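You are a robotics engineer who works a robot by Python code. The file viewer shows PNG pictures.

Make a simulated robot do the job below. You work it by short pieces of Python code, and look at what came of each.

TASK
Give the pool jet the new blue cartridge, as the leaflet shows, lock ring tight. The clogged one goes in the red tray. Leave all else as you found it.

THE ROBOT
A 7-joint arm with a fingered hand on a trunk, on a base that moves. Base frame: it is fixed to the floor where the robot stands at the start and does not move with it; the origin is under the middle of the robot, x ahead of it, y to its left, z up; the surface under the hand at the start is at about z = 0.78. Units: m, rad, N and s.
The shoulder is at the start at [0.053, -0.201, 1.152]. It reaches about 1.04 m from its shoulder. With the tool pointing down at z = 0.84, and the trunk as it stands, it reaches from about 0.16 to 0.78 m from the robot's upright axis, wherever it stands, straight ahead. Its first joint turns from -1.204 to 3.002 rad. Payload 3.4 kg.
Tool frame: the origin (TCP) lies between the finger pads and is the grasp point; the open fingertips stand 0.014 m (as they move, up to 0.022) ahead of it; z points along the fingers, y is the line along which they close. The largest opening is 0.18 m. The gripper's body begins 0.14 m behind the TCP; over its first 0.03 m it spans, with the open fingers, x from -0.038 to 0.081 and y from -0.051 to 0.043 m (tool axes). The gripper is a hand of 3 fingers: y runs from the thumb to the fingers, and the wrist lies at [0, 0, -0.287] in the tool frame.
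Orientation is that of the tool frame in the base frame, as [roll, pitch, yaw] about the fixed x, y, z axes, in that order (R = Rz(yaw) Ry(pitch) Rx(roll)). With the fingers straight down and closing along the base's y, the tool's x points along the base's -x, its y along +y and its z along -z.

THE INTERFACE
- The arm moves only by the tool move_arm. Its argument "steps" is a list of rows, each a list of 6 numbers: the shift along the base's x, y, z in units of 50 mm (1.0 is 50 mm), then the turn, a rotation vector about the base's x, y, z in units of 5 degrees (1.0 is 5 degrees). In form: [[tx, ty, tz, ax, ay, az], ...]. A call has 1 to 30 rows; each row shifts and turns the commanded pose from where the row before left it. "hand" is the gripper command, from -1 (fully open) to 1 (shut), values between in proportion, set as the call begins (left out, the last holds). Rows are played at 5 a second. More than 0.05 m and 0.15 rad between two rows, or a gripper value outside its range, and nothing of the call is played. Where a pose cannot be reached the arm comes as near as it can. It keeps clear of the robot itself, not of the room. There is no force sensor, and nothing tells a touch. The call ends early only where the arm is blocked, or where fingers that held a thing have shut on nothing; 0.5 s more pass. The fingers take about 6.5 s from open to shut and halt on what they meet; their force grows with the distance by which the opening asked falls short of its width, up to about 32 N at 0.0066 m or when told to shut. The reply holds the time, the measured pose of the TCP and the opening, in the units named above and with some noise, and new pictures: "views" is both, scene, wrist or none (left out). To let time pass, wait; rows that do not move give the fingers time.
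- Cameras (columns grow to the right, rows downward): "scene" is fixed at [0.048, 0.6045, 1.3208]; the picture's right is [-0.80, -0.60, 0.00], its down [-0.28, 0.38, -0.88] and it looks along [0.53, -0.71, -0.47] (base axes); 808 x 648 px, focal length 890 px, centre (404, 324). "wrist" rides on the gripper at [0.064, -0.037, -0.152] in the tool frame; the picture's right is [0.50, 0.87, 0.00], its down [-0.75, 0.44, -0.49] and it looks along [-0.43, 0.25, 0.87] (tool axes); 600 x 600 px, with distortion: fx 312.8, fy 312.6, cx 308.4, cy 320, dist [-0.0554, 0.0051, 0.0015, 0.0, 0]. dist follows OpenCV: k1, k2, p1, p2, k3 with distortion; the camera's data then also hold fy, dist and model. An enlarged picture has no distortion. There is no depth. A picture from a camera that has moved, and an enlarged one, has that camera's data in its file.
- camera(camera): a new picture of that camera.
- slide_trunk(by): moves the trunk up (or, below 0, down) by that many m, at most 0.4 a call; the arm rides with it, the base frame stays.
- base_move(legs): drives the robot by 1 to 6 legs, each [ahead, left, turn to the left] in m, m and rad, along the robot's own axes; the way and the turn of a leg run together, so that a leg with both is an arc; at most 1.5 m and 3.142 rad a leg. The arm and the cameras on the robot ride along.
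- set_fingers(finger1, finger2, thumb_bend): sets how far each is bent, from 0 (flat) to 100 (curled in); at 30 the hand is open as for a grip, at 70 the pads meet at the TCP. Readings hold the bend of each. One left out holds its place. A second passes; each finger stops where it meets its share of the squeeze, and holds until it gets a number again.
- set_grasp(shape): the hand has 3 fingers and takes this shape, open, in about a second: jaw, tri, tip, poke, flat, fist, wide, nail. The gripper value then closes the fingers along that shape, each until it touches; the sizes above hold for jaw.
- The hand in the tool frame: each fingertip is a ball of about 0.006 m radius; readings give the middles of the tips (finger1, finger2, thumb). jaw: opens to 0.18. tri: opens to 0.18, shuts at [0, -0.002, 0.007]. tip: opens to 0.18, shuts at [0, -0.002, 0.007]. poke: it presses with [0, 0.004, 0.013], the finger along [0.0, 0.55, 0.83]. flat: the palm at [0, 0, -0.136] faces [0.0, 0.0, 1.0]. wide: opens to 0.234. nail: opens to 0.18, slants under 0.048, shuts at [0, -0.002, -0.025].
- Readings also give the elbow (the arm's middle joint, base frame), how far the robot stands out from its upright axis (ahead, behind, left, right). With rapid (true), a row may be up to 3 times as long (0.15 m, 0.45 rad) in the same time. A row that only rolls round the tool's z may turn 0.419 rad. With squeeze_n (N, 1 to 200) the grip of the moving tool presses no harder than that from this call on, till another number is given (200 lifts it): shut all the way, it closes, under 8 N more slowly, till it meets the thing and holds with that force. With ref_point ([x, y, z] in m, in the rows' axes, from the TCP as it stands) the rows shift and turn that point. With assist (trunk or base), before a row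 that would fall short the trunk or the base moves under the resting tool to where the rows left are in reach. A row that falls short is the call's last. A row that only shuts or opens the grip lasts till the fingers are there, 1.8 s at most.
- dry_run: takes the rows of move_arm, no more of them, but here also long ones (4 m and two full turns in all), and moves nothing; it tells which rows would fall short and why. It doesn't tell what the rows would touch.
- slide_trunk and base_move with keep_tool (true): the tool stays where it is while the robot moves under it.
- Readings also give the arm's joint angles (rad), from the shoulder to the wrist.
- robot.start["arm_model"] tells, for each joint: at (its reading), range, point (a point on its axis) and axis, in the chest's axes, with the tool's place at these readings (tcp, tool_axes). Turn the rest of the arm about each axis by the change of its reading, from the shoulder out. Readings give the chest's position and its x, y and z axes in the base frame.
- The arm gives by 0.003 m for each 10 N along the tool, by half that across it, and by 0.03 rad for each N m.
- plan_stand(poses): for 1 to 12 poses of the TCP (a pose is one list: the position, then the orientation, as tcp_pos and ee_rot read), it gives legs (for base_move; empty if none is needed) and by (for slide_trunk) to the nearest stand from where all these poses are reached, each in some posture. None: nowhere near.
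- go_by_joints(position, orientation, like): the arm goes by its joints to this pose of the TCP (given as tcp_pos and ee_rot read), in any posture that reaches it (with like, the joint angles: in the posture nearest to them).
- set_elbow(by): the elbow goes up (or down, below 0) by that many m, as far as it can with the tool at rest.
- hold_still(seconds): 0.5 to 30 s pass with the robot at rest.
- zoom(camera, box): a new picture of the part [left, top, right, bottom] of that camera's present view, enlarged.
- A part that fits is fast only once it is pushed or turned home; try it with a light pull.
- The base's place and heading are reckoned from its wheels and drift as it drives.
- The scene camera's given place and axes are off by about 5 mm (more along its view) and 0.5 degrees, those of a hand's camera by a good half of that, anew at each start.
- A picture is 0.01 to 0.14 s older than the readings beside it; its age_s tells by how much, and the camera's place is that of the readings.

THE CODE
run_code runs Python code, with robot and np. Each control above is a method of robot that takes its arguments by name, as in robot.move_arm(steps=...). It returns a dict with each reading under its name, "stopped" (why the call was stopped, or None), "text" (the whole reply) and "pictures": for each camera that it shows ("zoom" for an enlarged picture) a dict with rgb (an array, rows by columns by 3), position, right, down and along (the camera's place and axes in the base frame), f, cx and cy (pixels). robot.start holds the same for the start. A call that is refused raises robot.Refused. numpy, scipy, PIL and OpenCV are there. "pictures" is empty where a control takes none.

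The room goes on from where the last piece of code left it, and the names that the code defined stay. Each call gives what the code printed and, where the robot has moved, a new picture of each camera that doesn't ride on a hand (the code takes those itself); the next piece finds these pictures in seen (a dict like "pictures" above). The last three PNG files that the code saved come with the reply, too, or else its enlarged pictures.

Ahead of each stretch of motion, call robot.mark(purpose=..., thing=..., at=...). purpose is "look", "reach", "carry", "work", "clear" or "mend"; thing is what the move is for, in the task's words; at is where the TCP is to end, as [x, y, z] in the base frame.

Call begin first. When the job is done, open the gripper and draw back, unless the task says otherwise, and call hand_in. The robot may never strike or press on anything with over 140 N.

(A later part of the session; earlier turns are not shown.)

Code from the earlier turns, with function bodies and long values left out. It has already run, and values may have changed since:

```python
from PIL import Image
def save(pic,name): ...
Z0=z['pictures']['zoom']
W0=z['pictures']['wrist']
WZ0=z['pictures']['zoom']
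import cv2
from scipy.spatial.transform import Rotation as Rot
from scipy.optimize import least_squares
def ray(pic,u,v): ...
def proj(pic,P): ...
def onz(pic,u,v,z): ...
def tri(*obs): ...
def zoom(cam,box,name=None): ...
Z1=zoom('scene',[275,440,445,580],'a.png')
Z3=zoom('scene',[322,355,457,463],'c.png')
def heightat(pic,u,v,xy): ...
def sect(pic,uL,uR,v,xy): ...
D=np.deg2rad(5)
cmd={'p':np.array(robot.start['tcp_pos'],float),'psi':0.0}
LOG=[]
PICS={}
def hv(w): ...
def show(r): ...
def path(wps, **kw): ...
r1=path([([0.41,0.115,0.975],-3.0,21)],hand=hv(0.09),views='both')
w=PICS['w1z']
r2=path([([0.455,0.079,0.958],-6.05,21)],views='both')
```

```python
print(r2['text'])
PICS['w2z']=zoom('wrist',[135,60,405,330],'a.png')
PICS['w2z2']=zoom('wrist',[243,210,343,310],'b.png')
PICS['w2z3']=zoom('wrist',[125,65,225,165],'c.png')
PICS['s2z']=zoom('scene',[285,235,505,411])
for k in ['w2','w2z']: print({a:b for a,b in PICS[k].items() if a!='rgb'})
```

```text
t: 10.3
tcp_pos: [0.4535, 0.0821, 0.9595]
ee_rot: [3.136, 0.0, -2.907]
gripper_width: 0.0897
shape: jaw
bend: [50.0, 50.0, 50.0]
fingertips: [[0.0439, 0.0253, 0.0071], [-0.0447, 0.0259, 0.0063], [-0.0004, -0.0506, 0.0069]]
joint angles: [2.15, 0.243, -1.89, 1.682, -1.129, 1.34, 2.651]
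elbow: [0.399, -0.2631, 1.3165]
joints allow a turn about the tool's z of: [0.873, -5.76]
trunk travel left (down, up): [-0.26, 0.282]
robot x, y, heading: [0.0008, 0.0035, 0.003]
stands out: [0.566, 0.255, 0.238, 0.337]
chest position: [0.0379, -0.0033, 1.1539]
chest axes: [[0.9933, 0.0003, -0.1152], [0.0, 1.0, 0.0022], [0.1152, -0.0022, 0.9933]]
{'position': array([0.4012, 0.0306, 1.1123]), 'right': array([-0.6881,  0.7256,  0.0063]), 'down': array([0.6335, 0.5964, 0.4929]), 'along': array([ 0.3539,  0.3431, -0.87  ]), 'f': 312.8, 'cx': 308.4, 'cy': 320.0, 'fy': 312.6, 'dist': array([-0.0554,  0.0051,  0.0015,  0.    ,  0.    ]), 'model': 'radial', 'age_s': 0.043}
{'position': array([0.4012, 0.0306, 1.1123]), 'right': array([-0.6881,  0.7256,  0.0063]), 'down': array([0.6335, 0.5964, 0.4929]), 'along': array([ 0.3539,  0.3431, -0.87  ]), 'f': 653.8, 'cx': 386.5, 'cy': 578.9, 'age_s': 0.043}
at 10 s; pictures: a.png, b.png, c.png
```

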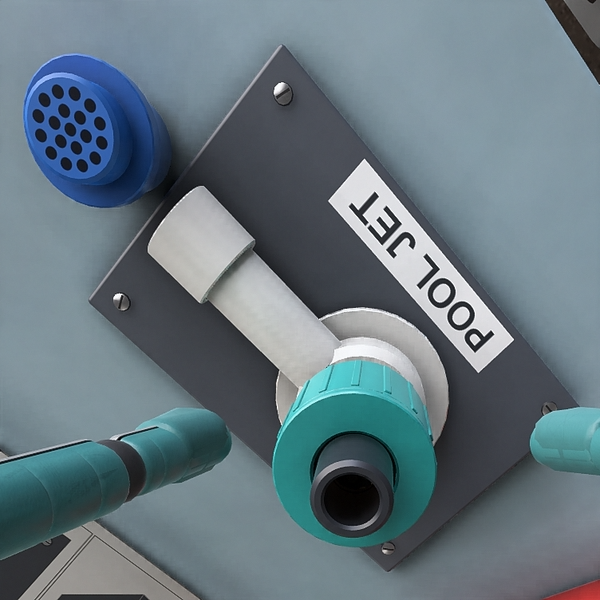

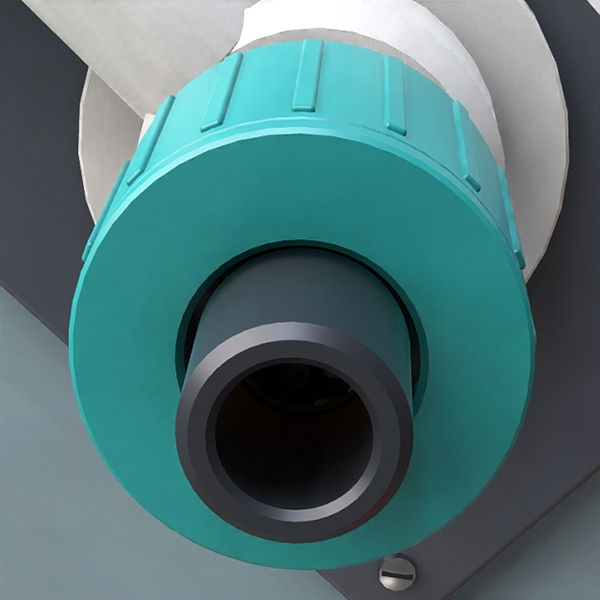

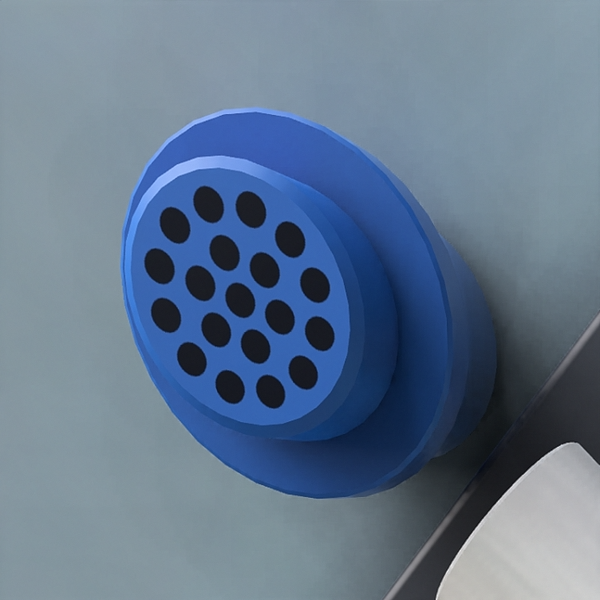

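```python
def Rtool(r): return Rot.from_euler('xyz',r['ee_rot']).as_matrix()
for r,pc in [(robot.start,W0),(r1,PICS['w1']),(r2,PICS['w2'])]:
    R=Rtool(r); print(R.T@(pc['position']-np.array(r['tcp_pos'])),R.T@pc['right'],R.T@pc['along'])
def corr(pic,c6,n6=None):
    q={k:v for k,v in pic.items()}
    M=np.c_[pic['right'],pic['down'],pic['along']]
    U,_,Vt=np.linalg.svd(M);M=U@Vt
    pos=pic['position']+M@c6[:3]; M=M@Rot.from_rotvec(c6[3:]).as_matrix()
    if n6 is not None:
        pos=pos+n6[:3]; M=Rot.from_rotvec(n6[3:]).as_matrix()@M
    q['position']=pos;q['right'],q['down'],q['along']=M.T
    return q
w1z,w1z2,w2z,w2z2,w2z3=[PICS[k] for k in['w1z','w1z2','w2z','w2z2','w2z3']]
OBS=[('A','s',Z0,679,383),('D','s',Z0,384,245),('B','s',Z1,570,526),('C','s',Z1,142,278),
('A',0,WZ0,204,126),('B',0,WZ0,543,313),('C',0,WZ0,463,455),
('A',1,w1z,334,548),('B',1,w1z,66,316),('C',1,w1z,245,88),('D',1,w1z,516,386),
('A',2,w2z,283,93),('D',2,w2z,121,301),('C',2,w2z2,397,574),
('L1','s',Z1,642,389),('L1',0,WZ0,468,297),('L1',1,w1z,151,349),('L1',2,w2z,477,372),
('L2','s',Z1,732,438),('L2',0,WZ0,482,263),('L2',1,w1z,121,385),('L2',2,w2z,513,338),
('L3','s',Z0,565,429),('L3',1,w1z,302,483),('L3',2,w2z,329,201),
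('L4','s',Z0,628,459),('L4',1,w1z,271,514),('L4',2,w2z,364,159),
('K','s',Z0,586,115),('K',0,WZ0,17,221),('K',1,w1z,513,556),('K',2,w2z3,240,300),
('N','s',Z3,406,73),('N',2,w2z2,294,436),('N',1,w1z2,347,414),
('R','s',Z3,408,217),('R',2,w2z2,302,362),('R',1,w1z2,305,367)]
def BA(OBS,nsh):
    names=sorted({o[0] for o in OBS}); ix={n:i for i,n in enumerate(names)}
    P0=np.array([tri(*[(o[2],o[3],o[4]) for o in OBS if o[0]==n])[0] for n in names])
    def un(x): return x[:6],x[6:12],x[12:12+6*nsh].reshape(-1,6),x[12+6*nsh:].reshape(-1,3)
    def res(x):
        cs,cw,ns,P=un(x); out=[]
        for n,s,pic,u,v in OBS:
            q=corr(pic,cs) if s=='s' else corr(pic,cw,ns[s])
            sig=1.0 if n not in 'NR' else 3.0
            out+=list((proj(q,P[ix[n]])[0]-[u,v])/sig)
        out+=list(cs/[.004,.004,.008,.007,.007,.007])+list(cw/[.0025,.0025,.004,.004,.004,.004])+list((ns/[.0005,.0005,.0005,.0015,.0015,.0015]).ravel())
        for g in (['A','B','C','D'],['L1','L2','L3','L4']):
            z=P[[ix[k] for k in g],2]; out+=list((z-z.mean())/.0002)
        out+=list((P[ix['N'],:2]-P[ix['R'],:2])/.0004)
        return np.array(out)
    s=least_squares(res,np.r_[np.zeros(12+6*nsh),P0.ravel()],x_scale=1e-3)
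    cs,cw,ns,P=un(s.x); sd=un(np.sqrt(np.diag(np.linalg.inv(s.jac.T@s.jac))))
    print('cost',s.cost,'cs',cs,'cw',cw,'+-',sd[1]);print(ns)
    for n in names: print(n,P[ix[n]],sd[3][ix[n]])
    print(np.abs(s.fun[:2*len(OBS)]).max())
    return cs,cw,ns,{n:P[ix[n]] for n in names}
cs,cw,ns,PT=BA(OBS,3)
def circ(c,r,n=72):
    t=np.linspace(0,2*np.pi,n,endpoint=False); return np.c_[c[0]+r*np.cos(t),c[1]+r*np.sin(t),np.full(n,c[2])]
def overlay(pic,circles=(),balls=(),name='a.png',pts=()):
    im=np.ascontiguousarray(pic['rgb']).astype(np.uint8).copy()
    for c,r in circles:
        for u,v in proj(pic,circ(c,r)): cv2.circle(im,(int(round(u)),int(round(v))),1,(255,255,0),-1)
    for b in balls:
        u,v=proj(pic,b)[0]; rr=0.006*pic['f']/np.dot(b-pic['position'],pic['along'])
        cv2.circle(im,(int(round(u)),int(round(v))),int(round(rr)),(255,0,0),1)
    for b in pts:
        for u,v in proj(pic,b): cv2.circle(im,(int(round(u)),int(round(v))),1,(255,0,255),-1)
    Image.fromarray(im).save(name)
def tipsw(r): return np.array(r['tcp_pos'])+np.array(r['fingertips'])@Rtool(r).T
wz=zoom('wrist',[190,190,430,430])
overlay(corr(wz,cw),balls=tipsw(r2),circles=[(PT['R'],.029),(PT['N'],.012)],name='a.png')
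overlay(corr(PICS['s2z'],cs),balls=tipsw(r2),circles=[(PT['R'],.029),(PT['N'],.012)],name='b.png')
```

```text
[ 0.0631 -0.0349 -0.1539] [ 0.5001  0.866  -0.0005] [-0.4255  0.2461  0.8708]
[ 0.0636 -0.0373 -0.1534] [0.5012 0.8653 0.0002] [-0.4247  0.2458  0.8713]
[ 0.0628 -0.0371 -0.153 ] [ 0.5006  0.8657 -0.0015] [-0.424   0.2466  0.8714]
cost 24.982118574974184 cs [-0.0007 -0.0003  0.0045 -0.0014 -0.0045  0.0011] cw [ 0.0022 -0.0014 -0.0023  0.0024 -0.0028  0.0015] +- [0.0006 0.0015 0.0026 0.0018 0.0019 0.0026]
[[-0.0002 -0.0002  0.0005 -0.0013 -0.0008 -0.0008]
 [ 0.0001 -0.      0.      0.     -0.0006  0.0009]
 [ 0.0001  0.0002 -0.0005  0.0007  0.0006 -0.0005]]
A [ 0.3958 -0.0263  0.791 ] [0.0007 0.001  0.0034]
B [0.4036 0.1491 0.791 ] [0.0005 0.0005 0.0034]
C [0.5145 0.1441 0.7909] [0.0008 0.0006 0.0034]
D [ 0.5057 -0.0317  0.7909] [0.0009 0.0011 0.0034]
K [ 0.4538 -0.0639  0.8409] [0.0008 0.0011 0.0033]
L1 [0.4159 0.1105 0.7903] [0.0005 0.0005 0.0033]
L2 [0.3942 0.1112 0.7903] [0.0005 0.0005 0.0033]
L3 [0.411  0.0115 0.7904] [0.0006 0.0008 0.0033]
L4 [0.3895 0.0122 0.7904] [0.0006 0.0008 0.0033]
N [0.4635 0.0785 0.9197] [0.0005 0.0005 0.003 ]
R [0.4636 0.0785 0.8951] [0.0006 0.0005 0.003 ]
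2.598162725799739
at 10 s; pictures: a.png, b.png
```

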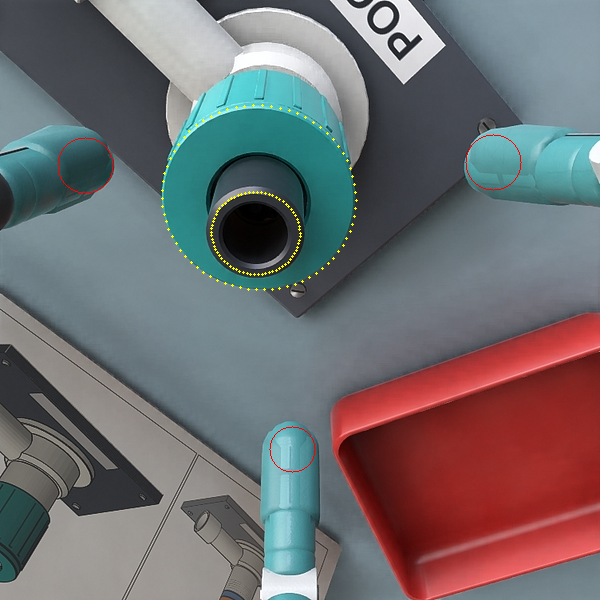

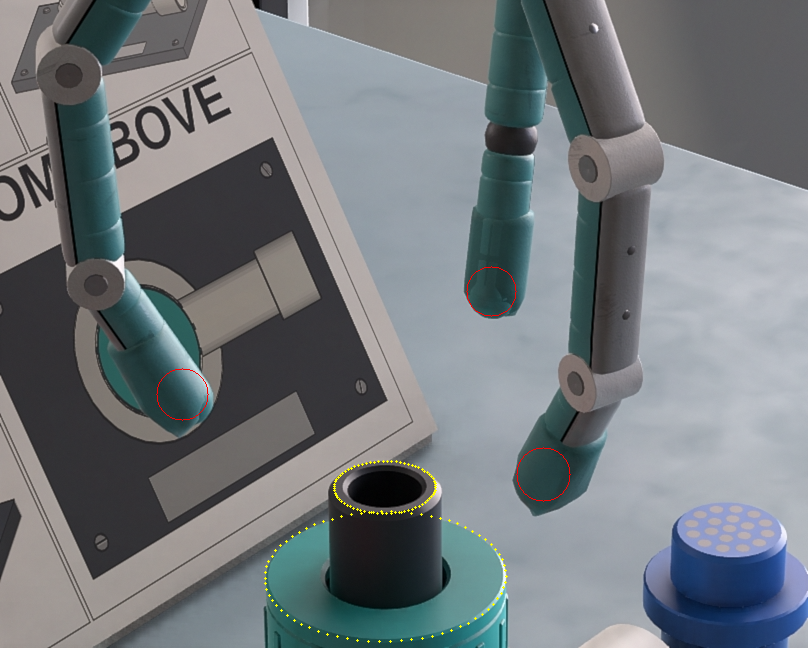

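```python
al=np.array([-0.4250,0.2454,0.8713]);al/=np.linalg.norm(al);rt=np.array([.5,np.sqrt(3)/2,0]);rt-=al*(rt@al);rt/=np.linalg.norm(rt)
MNT_R=np.c_[rt,np.cross(al,rt),al];MNT_P=np.array([0.064,-0.037,-0.152])
def campose(pic):
    M=np.c_[pic['right'],pic['down'],pic['along']];U,_,Vt=np.linalg.svd(M);R=U@Vt@MNT_R.T
    return pic['position']-R@MNT_P,R
for pc,c in [(W0,robot.start['tcp_pos']),(PICS['w1'],LOG[0][0]['p']),(PICS['w2'],LOG[1][0]['p'])]:
    p,R=campose(pc);print(p,p-c,R[:,2])
def cp(r):
    p,R=campose(r['pictures']['wrist']);print('   camtcp',p,'err',p-cmd['p'],'zaxis',R[:,2],'yaw',round(np.arctan2(R[1,0],R[0,0]),4));return p,R
J=np.array([0.4635,0.0785])
err=campose(PICS['w2'])[0]-cmd['p']
tgt=np.r_[J,0.881]-err
robot.mark(purpose='reach',thing='lock ring',at=[0.4635,0.0785,0.881])
r3=path([(tgt+[0,0,.04],-6.15,3),(tgt,-6.2,4)],hand=hv(0.076),views='both');cp(r3)
PICS['w3']=r3['pictures']['wrist']
PICS['w3z']=zoom('wrist',[200,200,420,420])
overlay(corr(PICS['w3z'],cw),balls=tipsw(r3),circles=[(PT['R'],.029),(PT['N'],.012)],name='a.png')
PICS['s3z']=zoom('scene',[295,340,485,492])
overlay(corr(PICS['s3z'],cs),balls=tipsw(r3),circles=[(PT['R'],.029),(PT['N'],.012)],name='b.png')
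print(r3['text'])
```

```text
[0.3089 0.1935 0.9714] [0.001  0.0023 0.0019] [-0.0004  0.0014 -1.    ]
[0.4081 0.1164 0.9782] [-0.0019  0.0014  0.0032] [-0.0054  0.002  -1.    ]
[0.4544 0.0824 0.9605] [-0.0006  0.0034  0.0025] [-0.0025  0.0063 -1.    ]
t 12.1 stop None tcp [0.4626, 0.0786, 0.879] rot [3.137, -0.001, -3.058] w 0.0753
   cmd [0.4641 0.0751 0.8785] psi -6.2 yawcmd -3.058 q [2.058, 0.223, -1.986, 1.693, -1.229, 1.218, 2.817]
   tips [[0.0385, 0.0217, 0.0074], [-0.0387, 0.0221, 0.0068], [-0.0001, -0.0438, 0.0078]] bend [53.0, 53.0, 53.0]
   camtcp [0.4628 0.0792 0.8802] err [-0.0012  0.0041  0.0016] zaxis [ 0.0007  0.0074 -1.    ] yaw -3.0544
t: 12.1
tcp_pos: [0.4626, 0.0786, 0.879]
ee_rot: [3.137, -0.001, -3.058]
gripper_width: 0.0753
shape: jaw
bend: [53.0, 53.0, 53.0]
fingertips: [[0.0385, 0.0217, 0.0074], [-0.0387, 0.0221, 0.0068], [-0.0001, -0.0438, 0.0078]]
joint angles: [2.058, 0.223, -1.986, 1.693, -1.229, 1.218, 2.817]
elbow: [0.4137, -0.2575, 1.279]
joints allow a turn about the tool's z of: [0.524, -5.76]
trunk travel left (down, up): [-0.26, 0.282]
robot x, y, heading: [0.0008, 0.0035, 0.003]
stands out: [0.574, 0.255, 0.238, 0.332]
chest position: [0.038, -0.0034, 1.1539]
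chest axes: [[0.9933, 0.0003, -0.1152], [0.0, 1.0, 0.0022], [0.1152, -0.0022, 0.9933]]
at 12 s; pictures: scene, a.png, b.png
```

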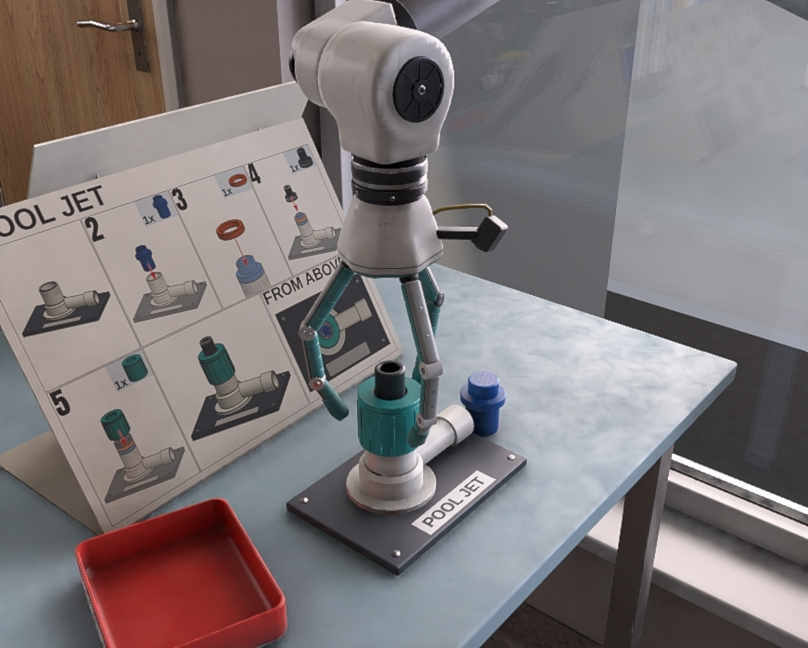

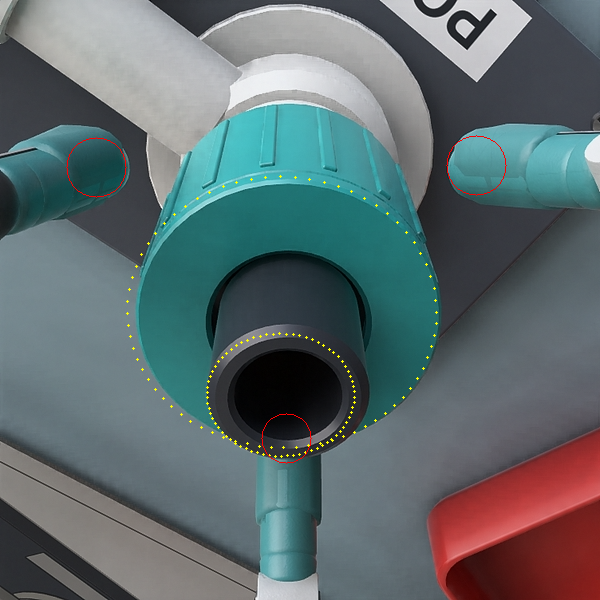

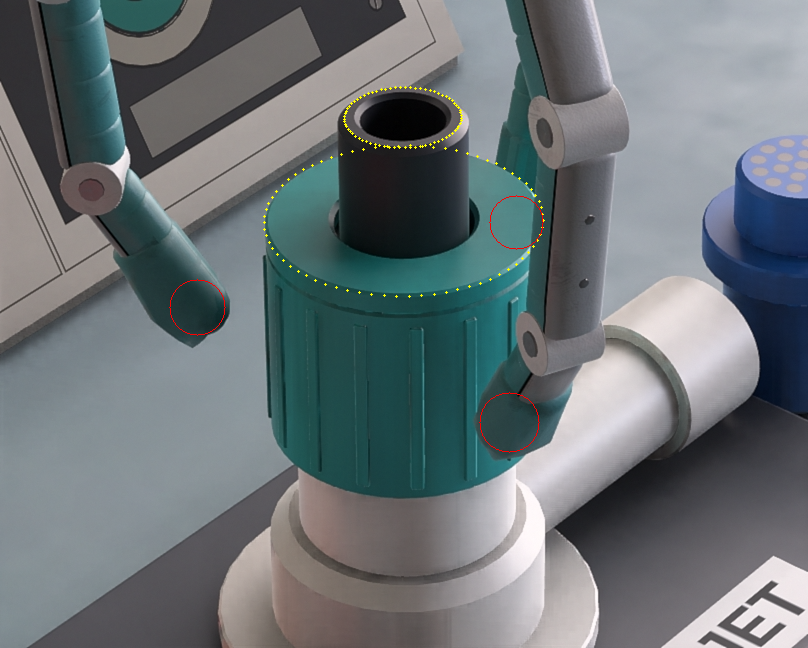

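```python
r=path([(None,None,4)],hand=1.0,squeeze_n=32,views='wrist');cp(r)
BOX=[322,355,457,463]
PICS['g0s']=zoom('scene',BOX);PICS['g0w']=zoom('wrist',[200,200,420,420],'a.png')
robot.mark(purpose='work',thing='lock ring',at=[0.4635,0.0785,0.884])
r=path([(cmd['p']+[0,0,0.0008],cmd['psi']+1.571,12)],views='wrist');cp(r)
PICS['g1s']=zoom('scene',BOX,'b.png');PICS['g1w']=zoom('wrist',[200,200,420,420],'c.png')
```

```text
t 14.1 stop None tcp [0.4635, 0.0756, 0.8777] rot [3.136, -0.001, -3.053] w 0.0509
   cmd [0.4641 0.0751 0.8785] psi -6.2 yawcmd -3.058 q [2.056, 0.227, -1.986, 1.696, -1.232, 1.216, 2.815]
   tips [[0.0271, 0.017, 0.0076], [-0.0278, 0.0183, 0.0062], [0.0005, -0.029, 0.0062]] bend [59.0, 58.0, 59.0]
   camtcp [0.4634 0.077  0.8798] err [-0.0007  0.002   0.0013] zaxis [ 0.0008  0.0081 -1.    ] yaw -3.0532
t 17.0 stop None tcp [0.4658, 0.0775, 0.8784] rot [3.138, 0.0, -1.494] w 0.051
   cmd [0.4641 0.0751 0.8793] psi -4.629 yawcmd -1.487 q [1.953, 0.251, -1.854, 1.681, -1.33, 1.339, 1.288]
   tips [[0.0257, 0.0154, 0.0075], [-0.0281, 0.0159, 0.0072], [0.0002, -0.0305, 0.0061]] bend [59.0, 58.0, 59.0]
   camtcp [0.4651 0.0792 0.8799] err [0.001  0.0041 0.0006] zaxis [-0.0022  0.0015 -1.    ] yaw -1.4938
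at 17 s; pictures: scene, a.png, b.png, c.png
```

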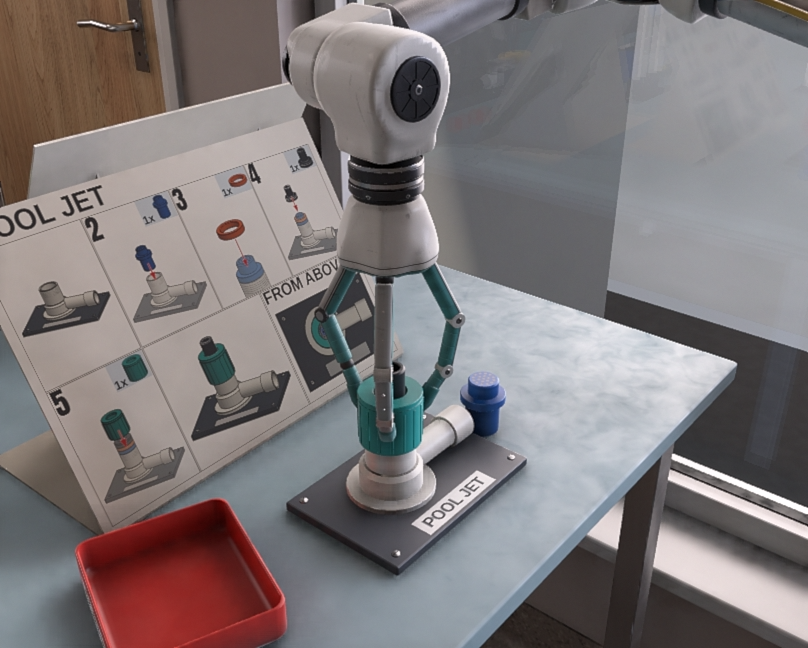

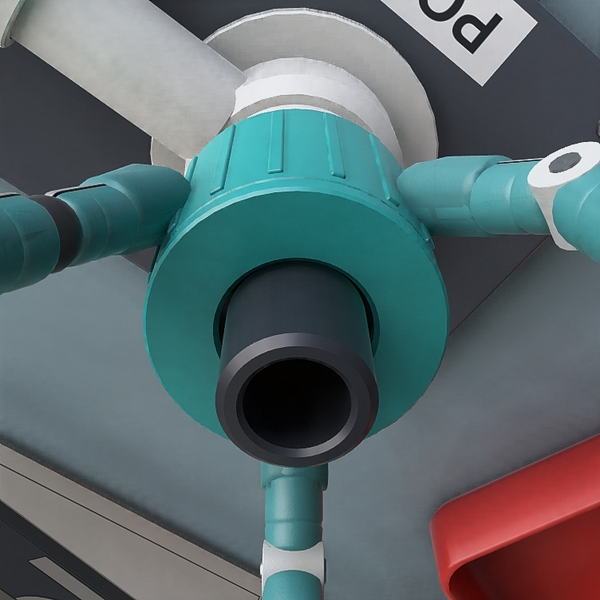

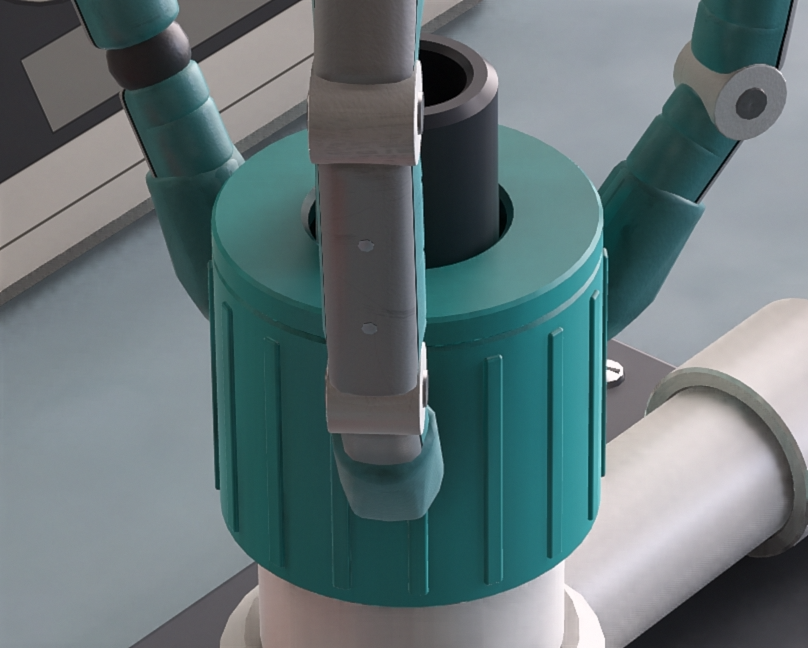

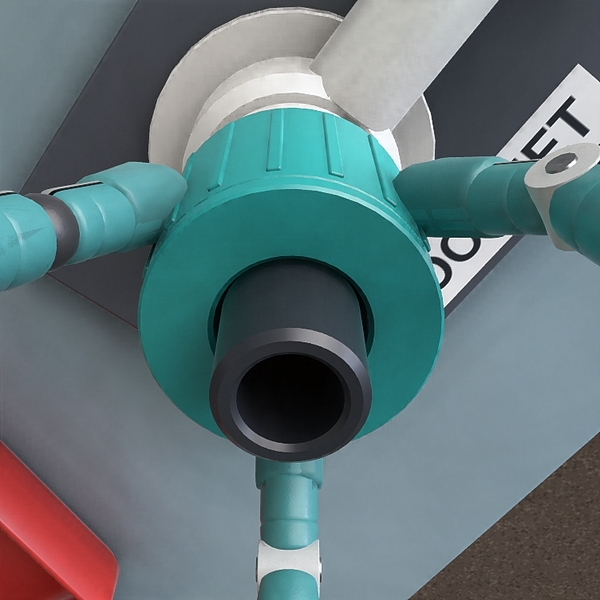

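```python
def ringbot(pic,cols=range(370,450,4),rng=(380,645)):
    im=pic['rgb'].astype(float); out=[]
    for u in cols:
        s=im[rng[0]:rng[1],u-1:u+2].mean(1); g=(s[:,1]-s[:,0])/(s[:,1]+s[:,0]+10)
        idx=np.where(g>0.15)[0]
        if len(idx)==0: out.append(np.nan);continue
        i=idx[-1]; a=s[max(i-8,0):i+9,0]; lo,hi=a[:3].mean(),a[-3:].mean()
        out.append(rng[0]+i-8+np.sum((hi-a)/(hi-lo)))
    return np.array(out)
b0=ringbot(Z3)
q=corr(Z3,cs); Pn=np.r_[J+0.029*(q['position'][:2]-J)/np.linalg.norm(q['position'][:2]-J),0.845]
pxmm=(proj(q,Pn)-proj(q,Pn+[0,0,.001]))[0,1]
def rise(pic): return float(np.nanmedian(b0-ringbot(pic))/pxmm)
print(pxmm,rise(PICS['g0s']),rise(PICS['g1s']))
pitch=rise(PICS['g1s'])/1.53*2*np.pi/1000;print(pitch)
assert 0.002<pitch<0.005
a=4.15
r=path([(cmd['p']+[0,0,pitch*a/2/np.pi+0.0005],cmd['psi']+a,28)],views='wrist');cp(r)
PICS['g2s']=zoom('scene',BOX,'b.png');PICS['g2w']=zoom('wrist',[200,200,420,420],'c.png')
print(rise(PICS['g2s']),r['text'])
```

```text
5.506858890479862 -0.0173264845117783 0.6482637721566971
0.002662196998948872
t 23.1 stop None tcp [0.4622, 0.0779, 0.8803] rot [3.14, 0.0, 2.659] w 0.0511
   cmd [0.4641 0.0751 0.8816] psi -0.479 yawcmd 2.663 q [1.798, 0.279, -1.658, 1.688, -1.475, 1.503, -2.827]
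   tips [[0.0257, 0.0155, 0.0075], [-0.0291, 0.0161, 0.007], [0.0002, -0.0305, 0.0061]] bend [59.0, 58.0, 59.0]
   camtcp [0.4622 0.0775 0.8823] err [-0.0018  0.0025  0.0007] zaxis [ 0.0037  0.0006 -1.    ] yaw 2.6583
2.777272491066021 t: 23.1
tcp_pos: [0.4622, 0.0779, 0.8803]
ee_rot: [3.14, 0.0, 2.659]
gripper_width: 0.0511
shape: jaw
bend: [59.0, 58.0, 59.0]
fingertips: [[0.0257, 0.0155, 0.0075], [-0.0291, 0.0161, 0.007], [0.0002, -0.0305, 0.0061]]
joint angles: [1.798, 0.279, -1.658, 1.688, -1.475, 1.503, -2.827]
elbow: [0.4316, -0.2749, 1.1931]
joints allow a turn about the tool's z of: [5.934, 0.0]
trunk travel left (down, up): [-0.26, 0.282]
robot x, y, heading: [0.0008, 0.0035, 0.003]
stands out: [0.57, 0.255, 0.238, 0.341]
chest position: [0.0384, -0.0023, 1.154]
chest axes: [[0.9931, 0.0001, -0.1169], [0.0001, 1.0, 0.0016], [0.1169, -0.0016, 0.9931]]
at 23 s; pictures: scene, b.png, c.png
```

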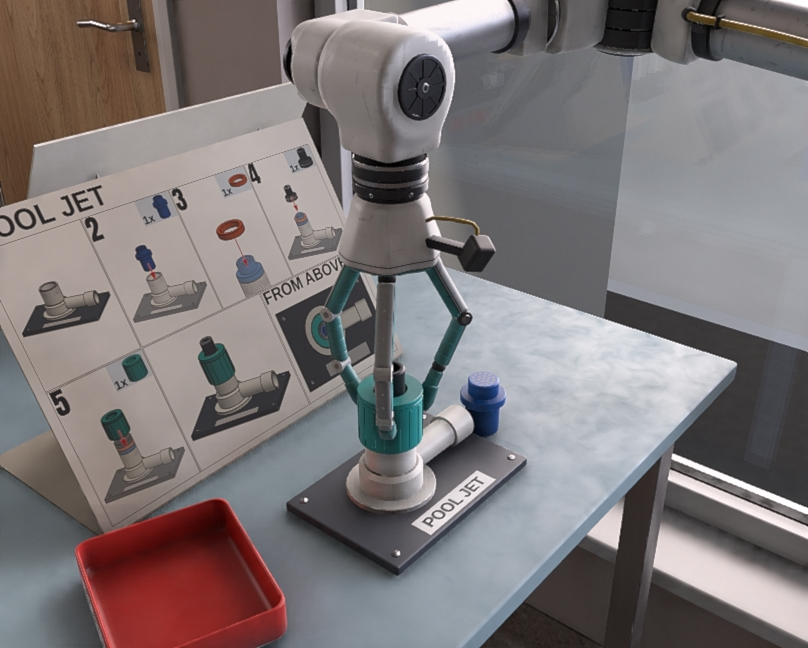

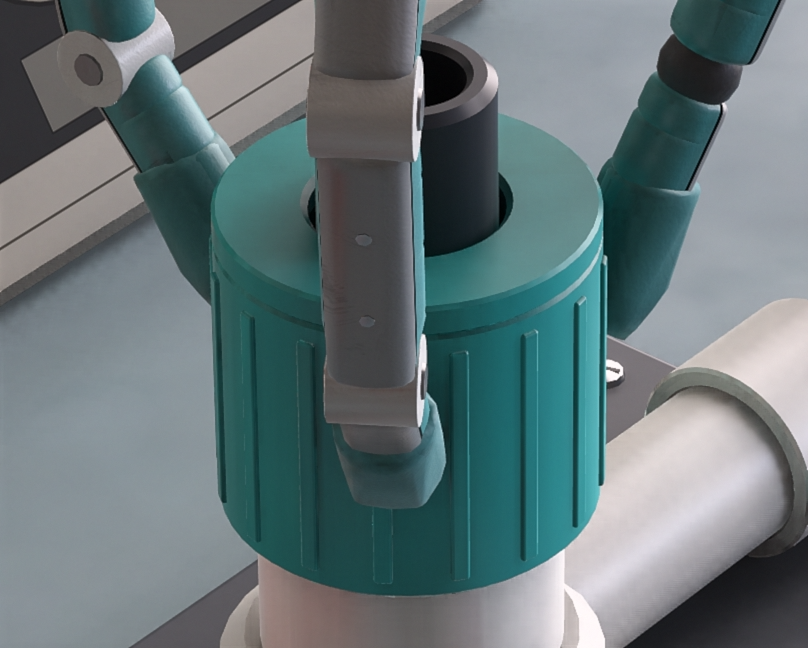

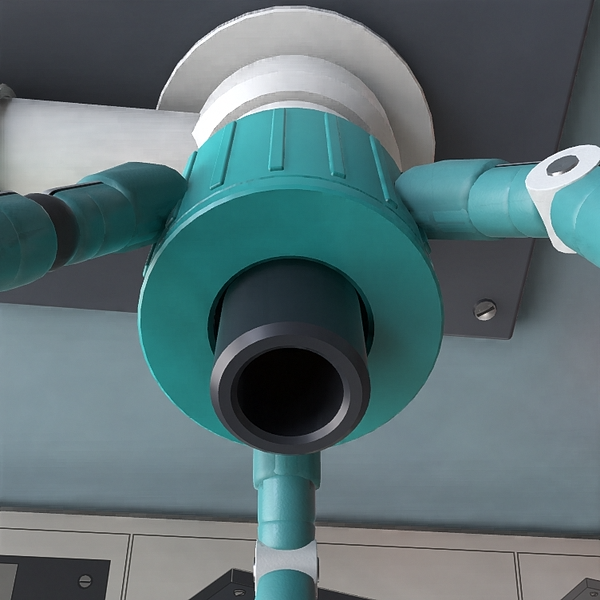

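```python
pitch=0.003
r=path([(cmd['p']+[0,0,0.0025],None,2)],views='wrist');cp(r)
PICS['g3s']=zoom('scene',BOX,'b.png');print(rise(PICS['g3s']))
```

```text
t 23.9 stop None tcp [0.4623, 0.0777, 0.8806] rot [3.138, -0.002, 2.659] w 0.0511
   cmd [0.4641 0.0751 0.8841] psi -0.479 yawcmd 2.663 q [1.798, 0.279, -1.656, 1.688, -1.473, 1.503, -2.827]
   tips [[0.0257, 0.0155, 0.0075], [-0.0285, 0.0156, 0.0071], [0.0002, -0.0305, 0.0061]] bend [59.0, 58.0, 59.0]
   camtcp [0.4623 0.0774 0.8826] err [-0.0018  0.0024 -0.0015] zaxis [ 0.0022  0.0023 -1.    ] yaw 2.6576
2.7761138816921553
at 24 s; pictures: scene, b.png
```

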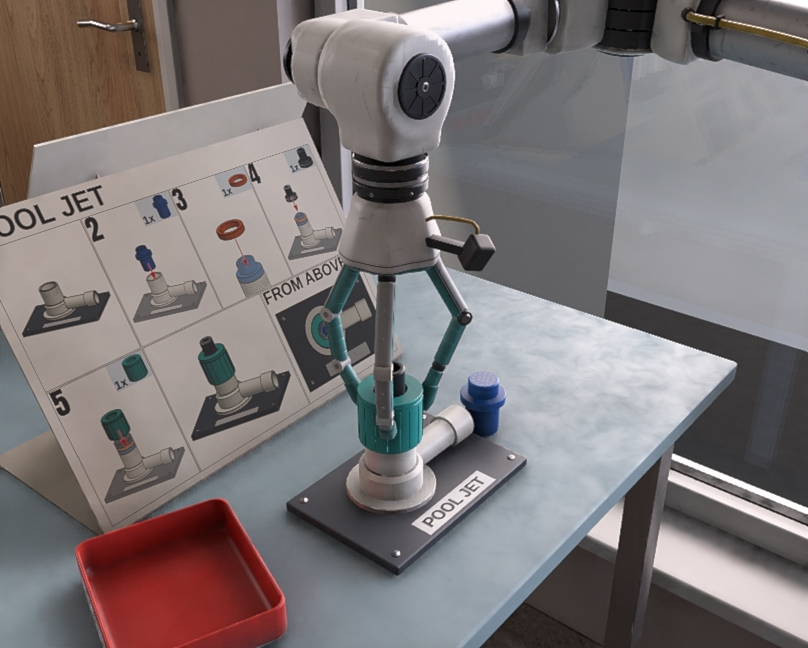

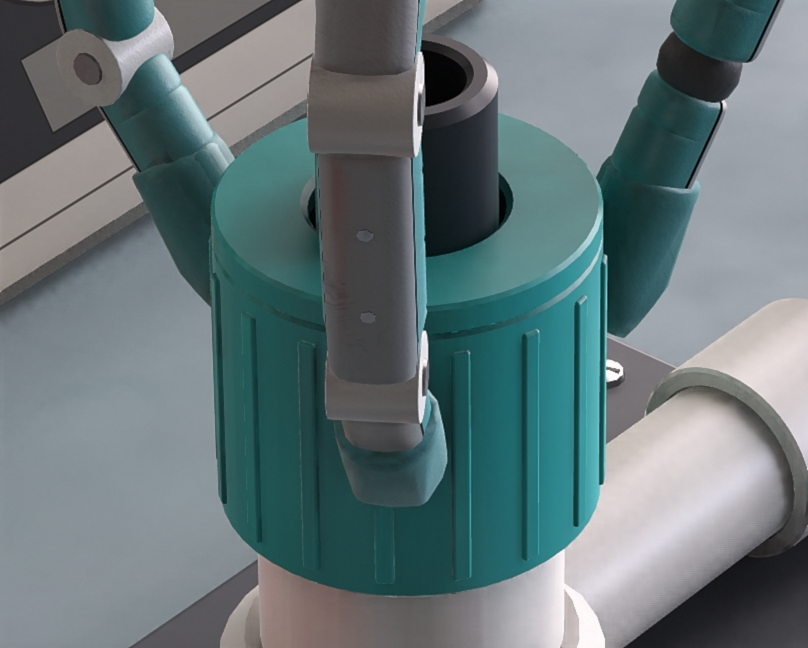

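```python
robot.mark(purpose='work',thing='lock ring',at=[0.4635,0.0785,0.889])
r=path([(None,None,3),(None,-6.2,15)],hand=hv(0.074),views='wrist');cp(r)
PICS['w4z']=zoom('wrist',[200,200,420,420])
print(rise(zoom('scene',BOX)))
r=path([(None,None,1)],hand=1.0,views='wrist');cp(r)
p=cmd['p'].copy();s=cmd['psi']
r=path([(p+[0,0,.0015],s+0.14,1),(None,s+5.44,18),(p+[0,0,.005],s+5.72,2)],views='wrist');cp(r)
PICS['g4s']=zoom('scene',BOX,'b.png');print(rise(PICS['g4s']));PICS['g4w']=zoom('wrist',[200,200,420,420],'c.png')
```

```text
t 28.9 stop None tcp [0.4623, 0.0769, 0.8859] rot [3.138, 0.002, -3.059] w 0.0734
   cmd [0.4641 0.0751 0.8841] psi -6.2 yawcmd -3.058 q [2.065, 0.223, -1.988, 1.695, -1.22, 1.22, 2.819]
   tips [[0.0369, 0.021, 0.0065], [-0.0374, 0.0221, 0.0067], [-0.0003, -0.0426, 0.0063]] bend [54.0, 54.0, 54.0]
   camtcp [0.4621 0.0785 0.8877] err [-0.002   0.0034  0.0036] zaxis [ 0.0023  0.0058 -1.    ] yaw -3.0585
2.7751765052251334
t 30.6 stop None tcp [0.4627, 0.0761, 0.8847] rot [3.136, 0.002, -3.056] w 0.0511
   cmd [0.4641 0.0751 0.8841] psi -6.2 yawcmd -3.058 q [2.063, 0.225, -1.988, 1.695, -1.222, 1.22, 2.813]
   tips [[0.0257, 0.0158, 0.0065], [-0.0289, 0.0172, 0.0073], [-0.0003, -0.0293, 0.0062]] bend [59.0, 58.0, 59.0]
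   camtcp [0.463  0.0771 0.8868] err [-0.0011  0.002   0.0027] zaxis [ 0.0018  0.0046 -1.    ] yaw -3.0557
t 35.3 stop None tcp [0.4614, 0.0777, 0.8878] rot [3.135, -0.002, 2.665] w 0.0512
   cmd [0.4641 0.0751 0.8891] psi -0.48 yawcmd 2.662 q [1.794, 0.281, -1.641, 1.684, -1.47, 1.517, -2.838]
   tips [[0.0257, 0.0158, 0.0065], [-0.0289, 0.0172, 0.0073], [-0.0003, -0.0293, 0.0062]] bend [59.0, 58.0, 59.0]
   camtcp [0.4626 0.0777 0.8898] err [-0.0015  0.0027  0.0007] zaxis [-0.0005  0.0055 -1.    ] yaw 2.6634
5.443586228729852
at 35 s; pictures: scene, b.png, c.png
```

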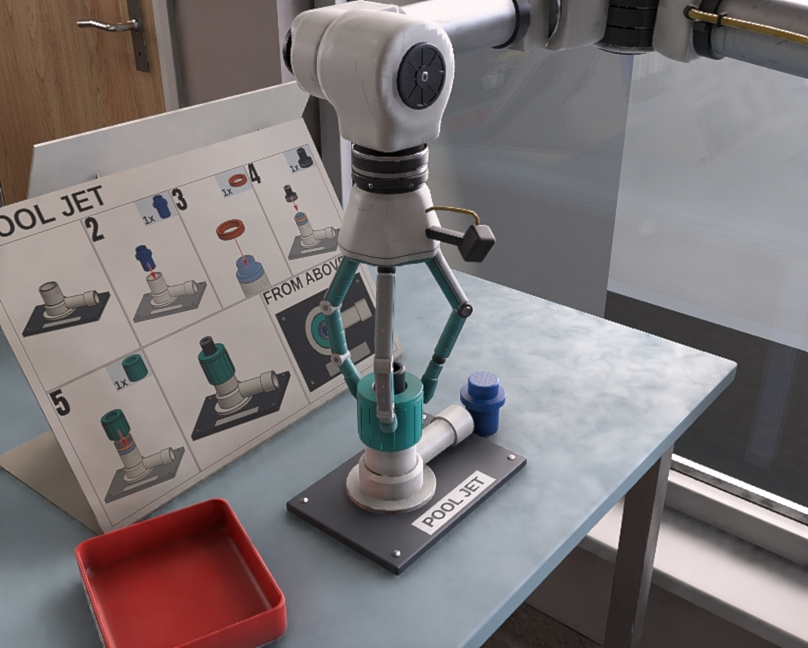

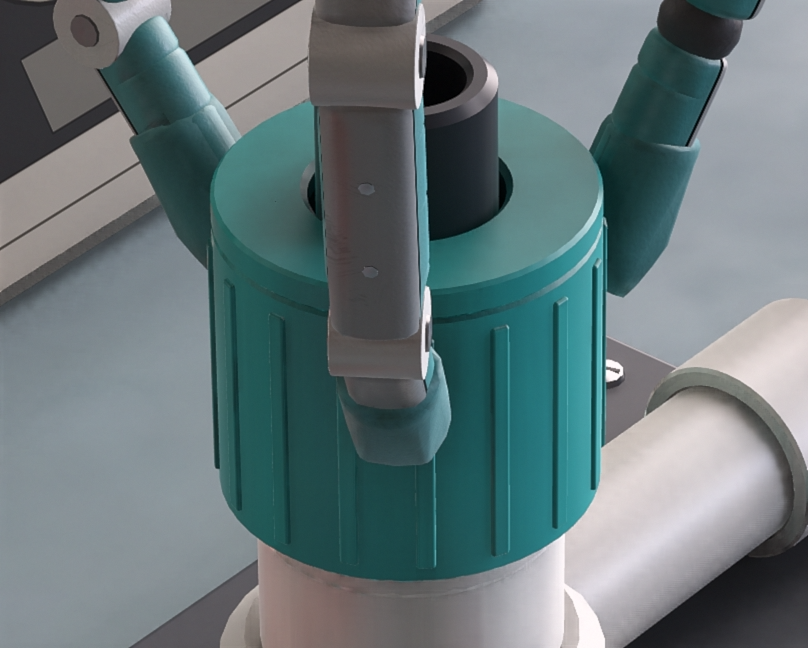

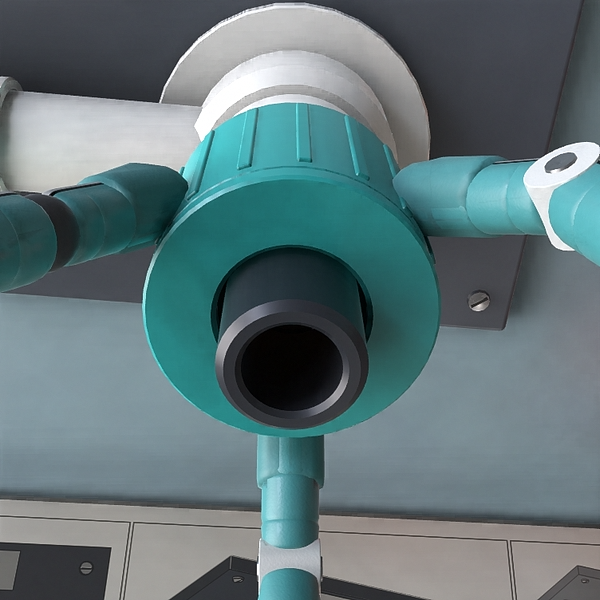

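```python
robot.mark(purpose='work',thing='lock ring',at=[0.4635,0.0785,0.892])
p=cmd['p'].copy();s=cmd['psi']
r=path([(p-[0,0,.002],None,3),(p-[0,0,.0045],s-0.14,1),(None,-6.2,14)],hand=hv(0.074),views='wrist');cp(r)
print(rise(zoom('scene',BOX)))
r=path([(None,None,1)],hand=1.0,views='wrist');cp(r)
p=cmd['p'].copy();s=cmd['psi']
r=path([(p+[0,0,.0015],s+0.14,1),(None,s+5.44,18),(p+[0,0,.005],s+5.72,2)],views='wrist');cp(r)
PICS['g5s']=zoom('scene',BOX,'b.png');print(rise(PICS['g5s']));PICS['g5w']=zoom('wrist',[200,200,420,420],'c.png')
```

```text
t 40.3 stop None tcp [0.4627, 0.0776, 0.8871] rot [-3.14, 0.001, -3.063] w 0.0739
   cmd [0.4641 0.0751 0.8846] psi -6.2 yawcmd -3.058 q [2.066, 0.225, -1.976, 1.693, -1.223, 1.234, 2.824]
   tips [[0.0376, 0.0213, 0.0073], [-0.0373, 0.021, 0.0069], [0.0002, -0.044, 0.0066]] bend [54.0, 54.0, 53.0]
   camtcp [0.4634 0.0786 0.8885] err [-0.0007  0.0035  0.0039] zaxis [ 0.0056  0.0017 -1.    ] yaw -3.0615
5.438937355479345
t 42.0 stop None tcp [0.464, 0.0749, 0.8857] rot [3.139, 0.003, -3.06] w 0.051
   cmd [0.4641 0.0751 0.8846] psi -6.2 yawcmd -3.058 q [2.065, 0.229, -1.976, 1.695, -1.225, 1.232, 2.82]
   tips [[0.027, 0.0159, 0.0069], [-0.028, 0.0165, 0.0074], [-0.0004, -0.0281, 0.0056]] bend [59.0, 58.0, 59.0]
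   camtcp [0.4644 0.0772 0.887 ] err [0.0003 0.0022 0.0025] zaxis [ 0.0042  0.0043 -1.    ] yaw -3.0586
t 46.7 stop None tcp [0.4617, 0.0766, 0.8889] rot [3.138, 0.004, 2.659] w 0.0515
   cmd [0.4641 0.0751 0.8896] psi -0.48 yawcmd 2.662 q [1.787, 0.281, -1.63, 1.688, -1.482, 1.527, -2.827]
   tips [[0.027, 0.0159, 0.0069], [-0.0278, 0.0173, 0.0064], [0.0006, -0.029, 0.0058]] bend [59.0, 59.0, 59.0]
   camtcp [0.4636 0.0779 0.8908] err [-0.0005  0.0029  0.0012] zaxis [ 0.0067  0.0035 -1.    ] yaw 2.658
8.12325498605973
at 47 s; pictures: scene, b.png, c.png
```

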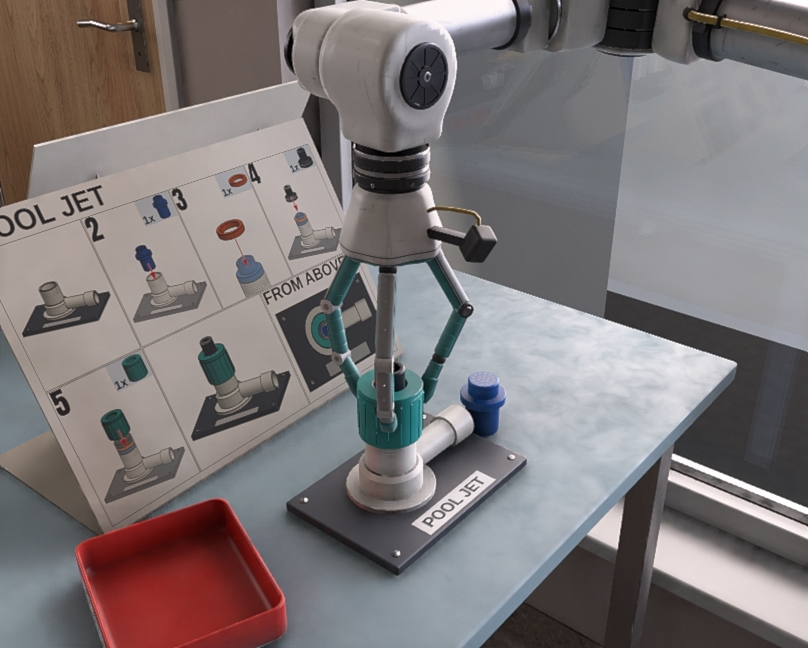

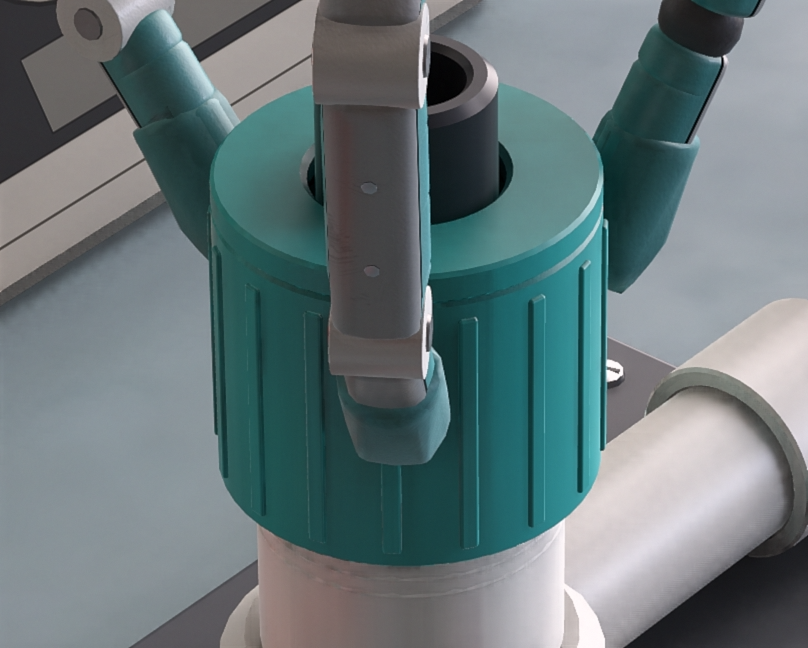

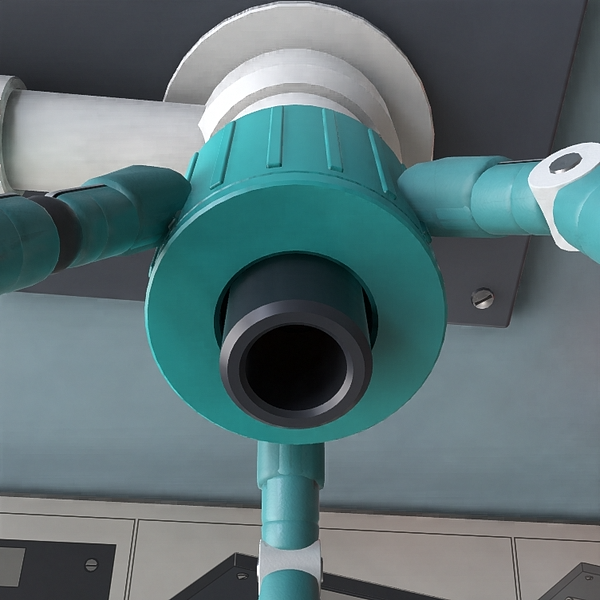

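```python
def stroke(down=0.002):
    p=cmd['p'].copy();s=cmd['psi']
    r=path([(p-[0,0,down],None,3),(None,-6.2,15)],hand=hv(0.074),views='wrist');cp(r)
    print('rise after release',rise(zoom('scene',BOX)))
    r=path([(None,None,1)],hand=1.0,views='wrist');cp(r)
    p=cmd['p'].copy();s=cmd['psi']
    r=path([(p+[0,0,.002],s+0.14,1),(None,s+5.44,18),(p+[0,0,.0055],s+5.72,2)],views='wrist');cp(r)
    z=zoom('scene',BOX,'b.png');print('rise',rise(z));w=zoom('wrist',[200,200,420,420],'c.png')
    return r,z,w
robot.mark(purpose='work',thing='lock ring',at=[0.4635,0.0785,0.895])
r,PICS['g6s'],PICS['g6w']=stroke()
```

```text
t 51.7 stop None tcp [0.4636, 0.0778, 0.889] rot [-3.142, -0.001, -3.064] w 0.0742
   cmd [0.4641 0.0751 0.8876] psi -6.2 yawcmd -3.058 q [2.065, 0.227, -1.969, 1.688, -1.222, 1.244, 2.822]
   tips [[0.0376, 0.0214, 0.0075], [-0.0372, 0.0222, 0.0071], [0.0002, -0.0436, 0.0071]] bend [54.0, 54.0, 53.0]
   camtcp [0.4642 0.0788 0.8912] err [0.0002 0.0038 0.0036] zaxis [ 0.0006  0.0007 -1.    ] yaw -3.0644
rise after release 8.110716510222678
t 53.3 stop None tcp [0.4636, 0.0766, 0.8893] rot [3.14, -0.002, -3.062] w 0.052
   cmd [0.4641 0.0751 0.8876] psi -6.2 yawcmd -3.058 q [2.063, 0.229, -1.969, 1.689, -1.222, 1.243, 2.82]
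   tips [[0.0273, 0.0167, 0.0071], [-0.0265, 0.017, 0.0066], [0.0004, -0.0291, 0.0063]] bend [59.0, 59.0, 59.0]
   camtcp [0.4639 0.0775 0.8879] err [-0.0001  0.0025  0.0004] zaxis [-0.0001  0.0013 -1.    ] yaw -3.0644
t 58.0 stop None tcp [0.4632, 0.0754, 0.8959] rot [3.139, -0.005, 2.66] w 0.052
   cmd [0.4641 0.0751 0.8931] psi -0.48 yawcmd 2.662 q [1.789, 0.281, -1.621, 1.677, -1.471, 1.536, -2.84]
   tips [[0.0273, 0.0167, 0.0071], [-0.0272, 0.0159, 0.0067], [0.0004, -0.0291, 0.0063]] bend [59.0, 59.0, 58.0]
   camtcp [0.464  0.079  0.8972] err [-0.      0.0039  0.0041] zaxis [-0.0015  0.0051 -1.    ] yaw 2.6618
rise 13.792592202924622
at 58 s; pictures: scene, b.png, c.png
```

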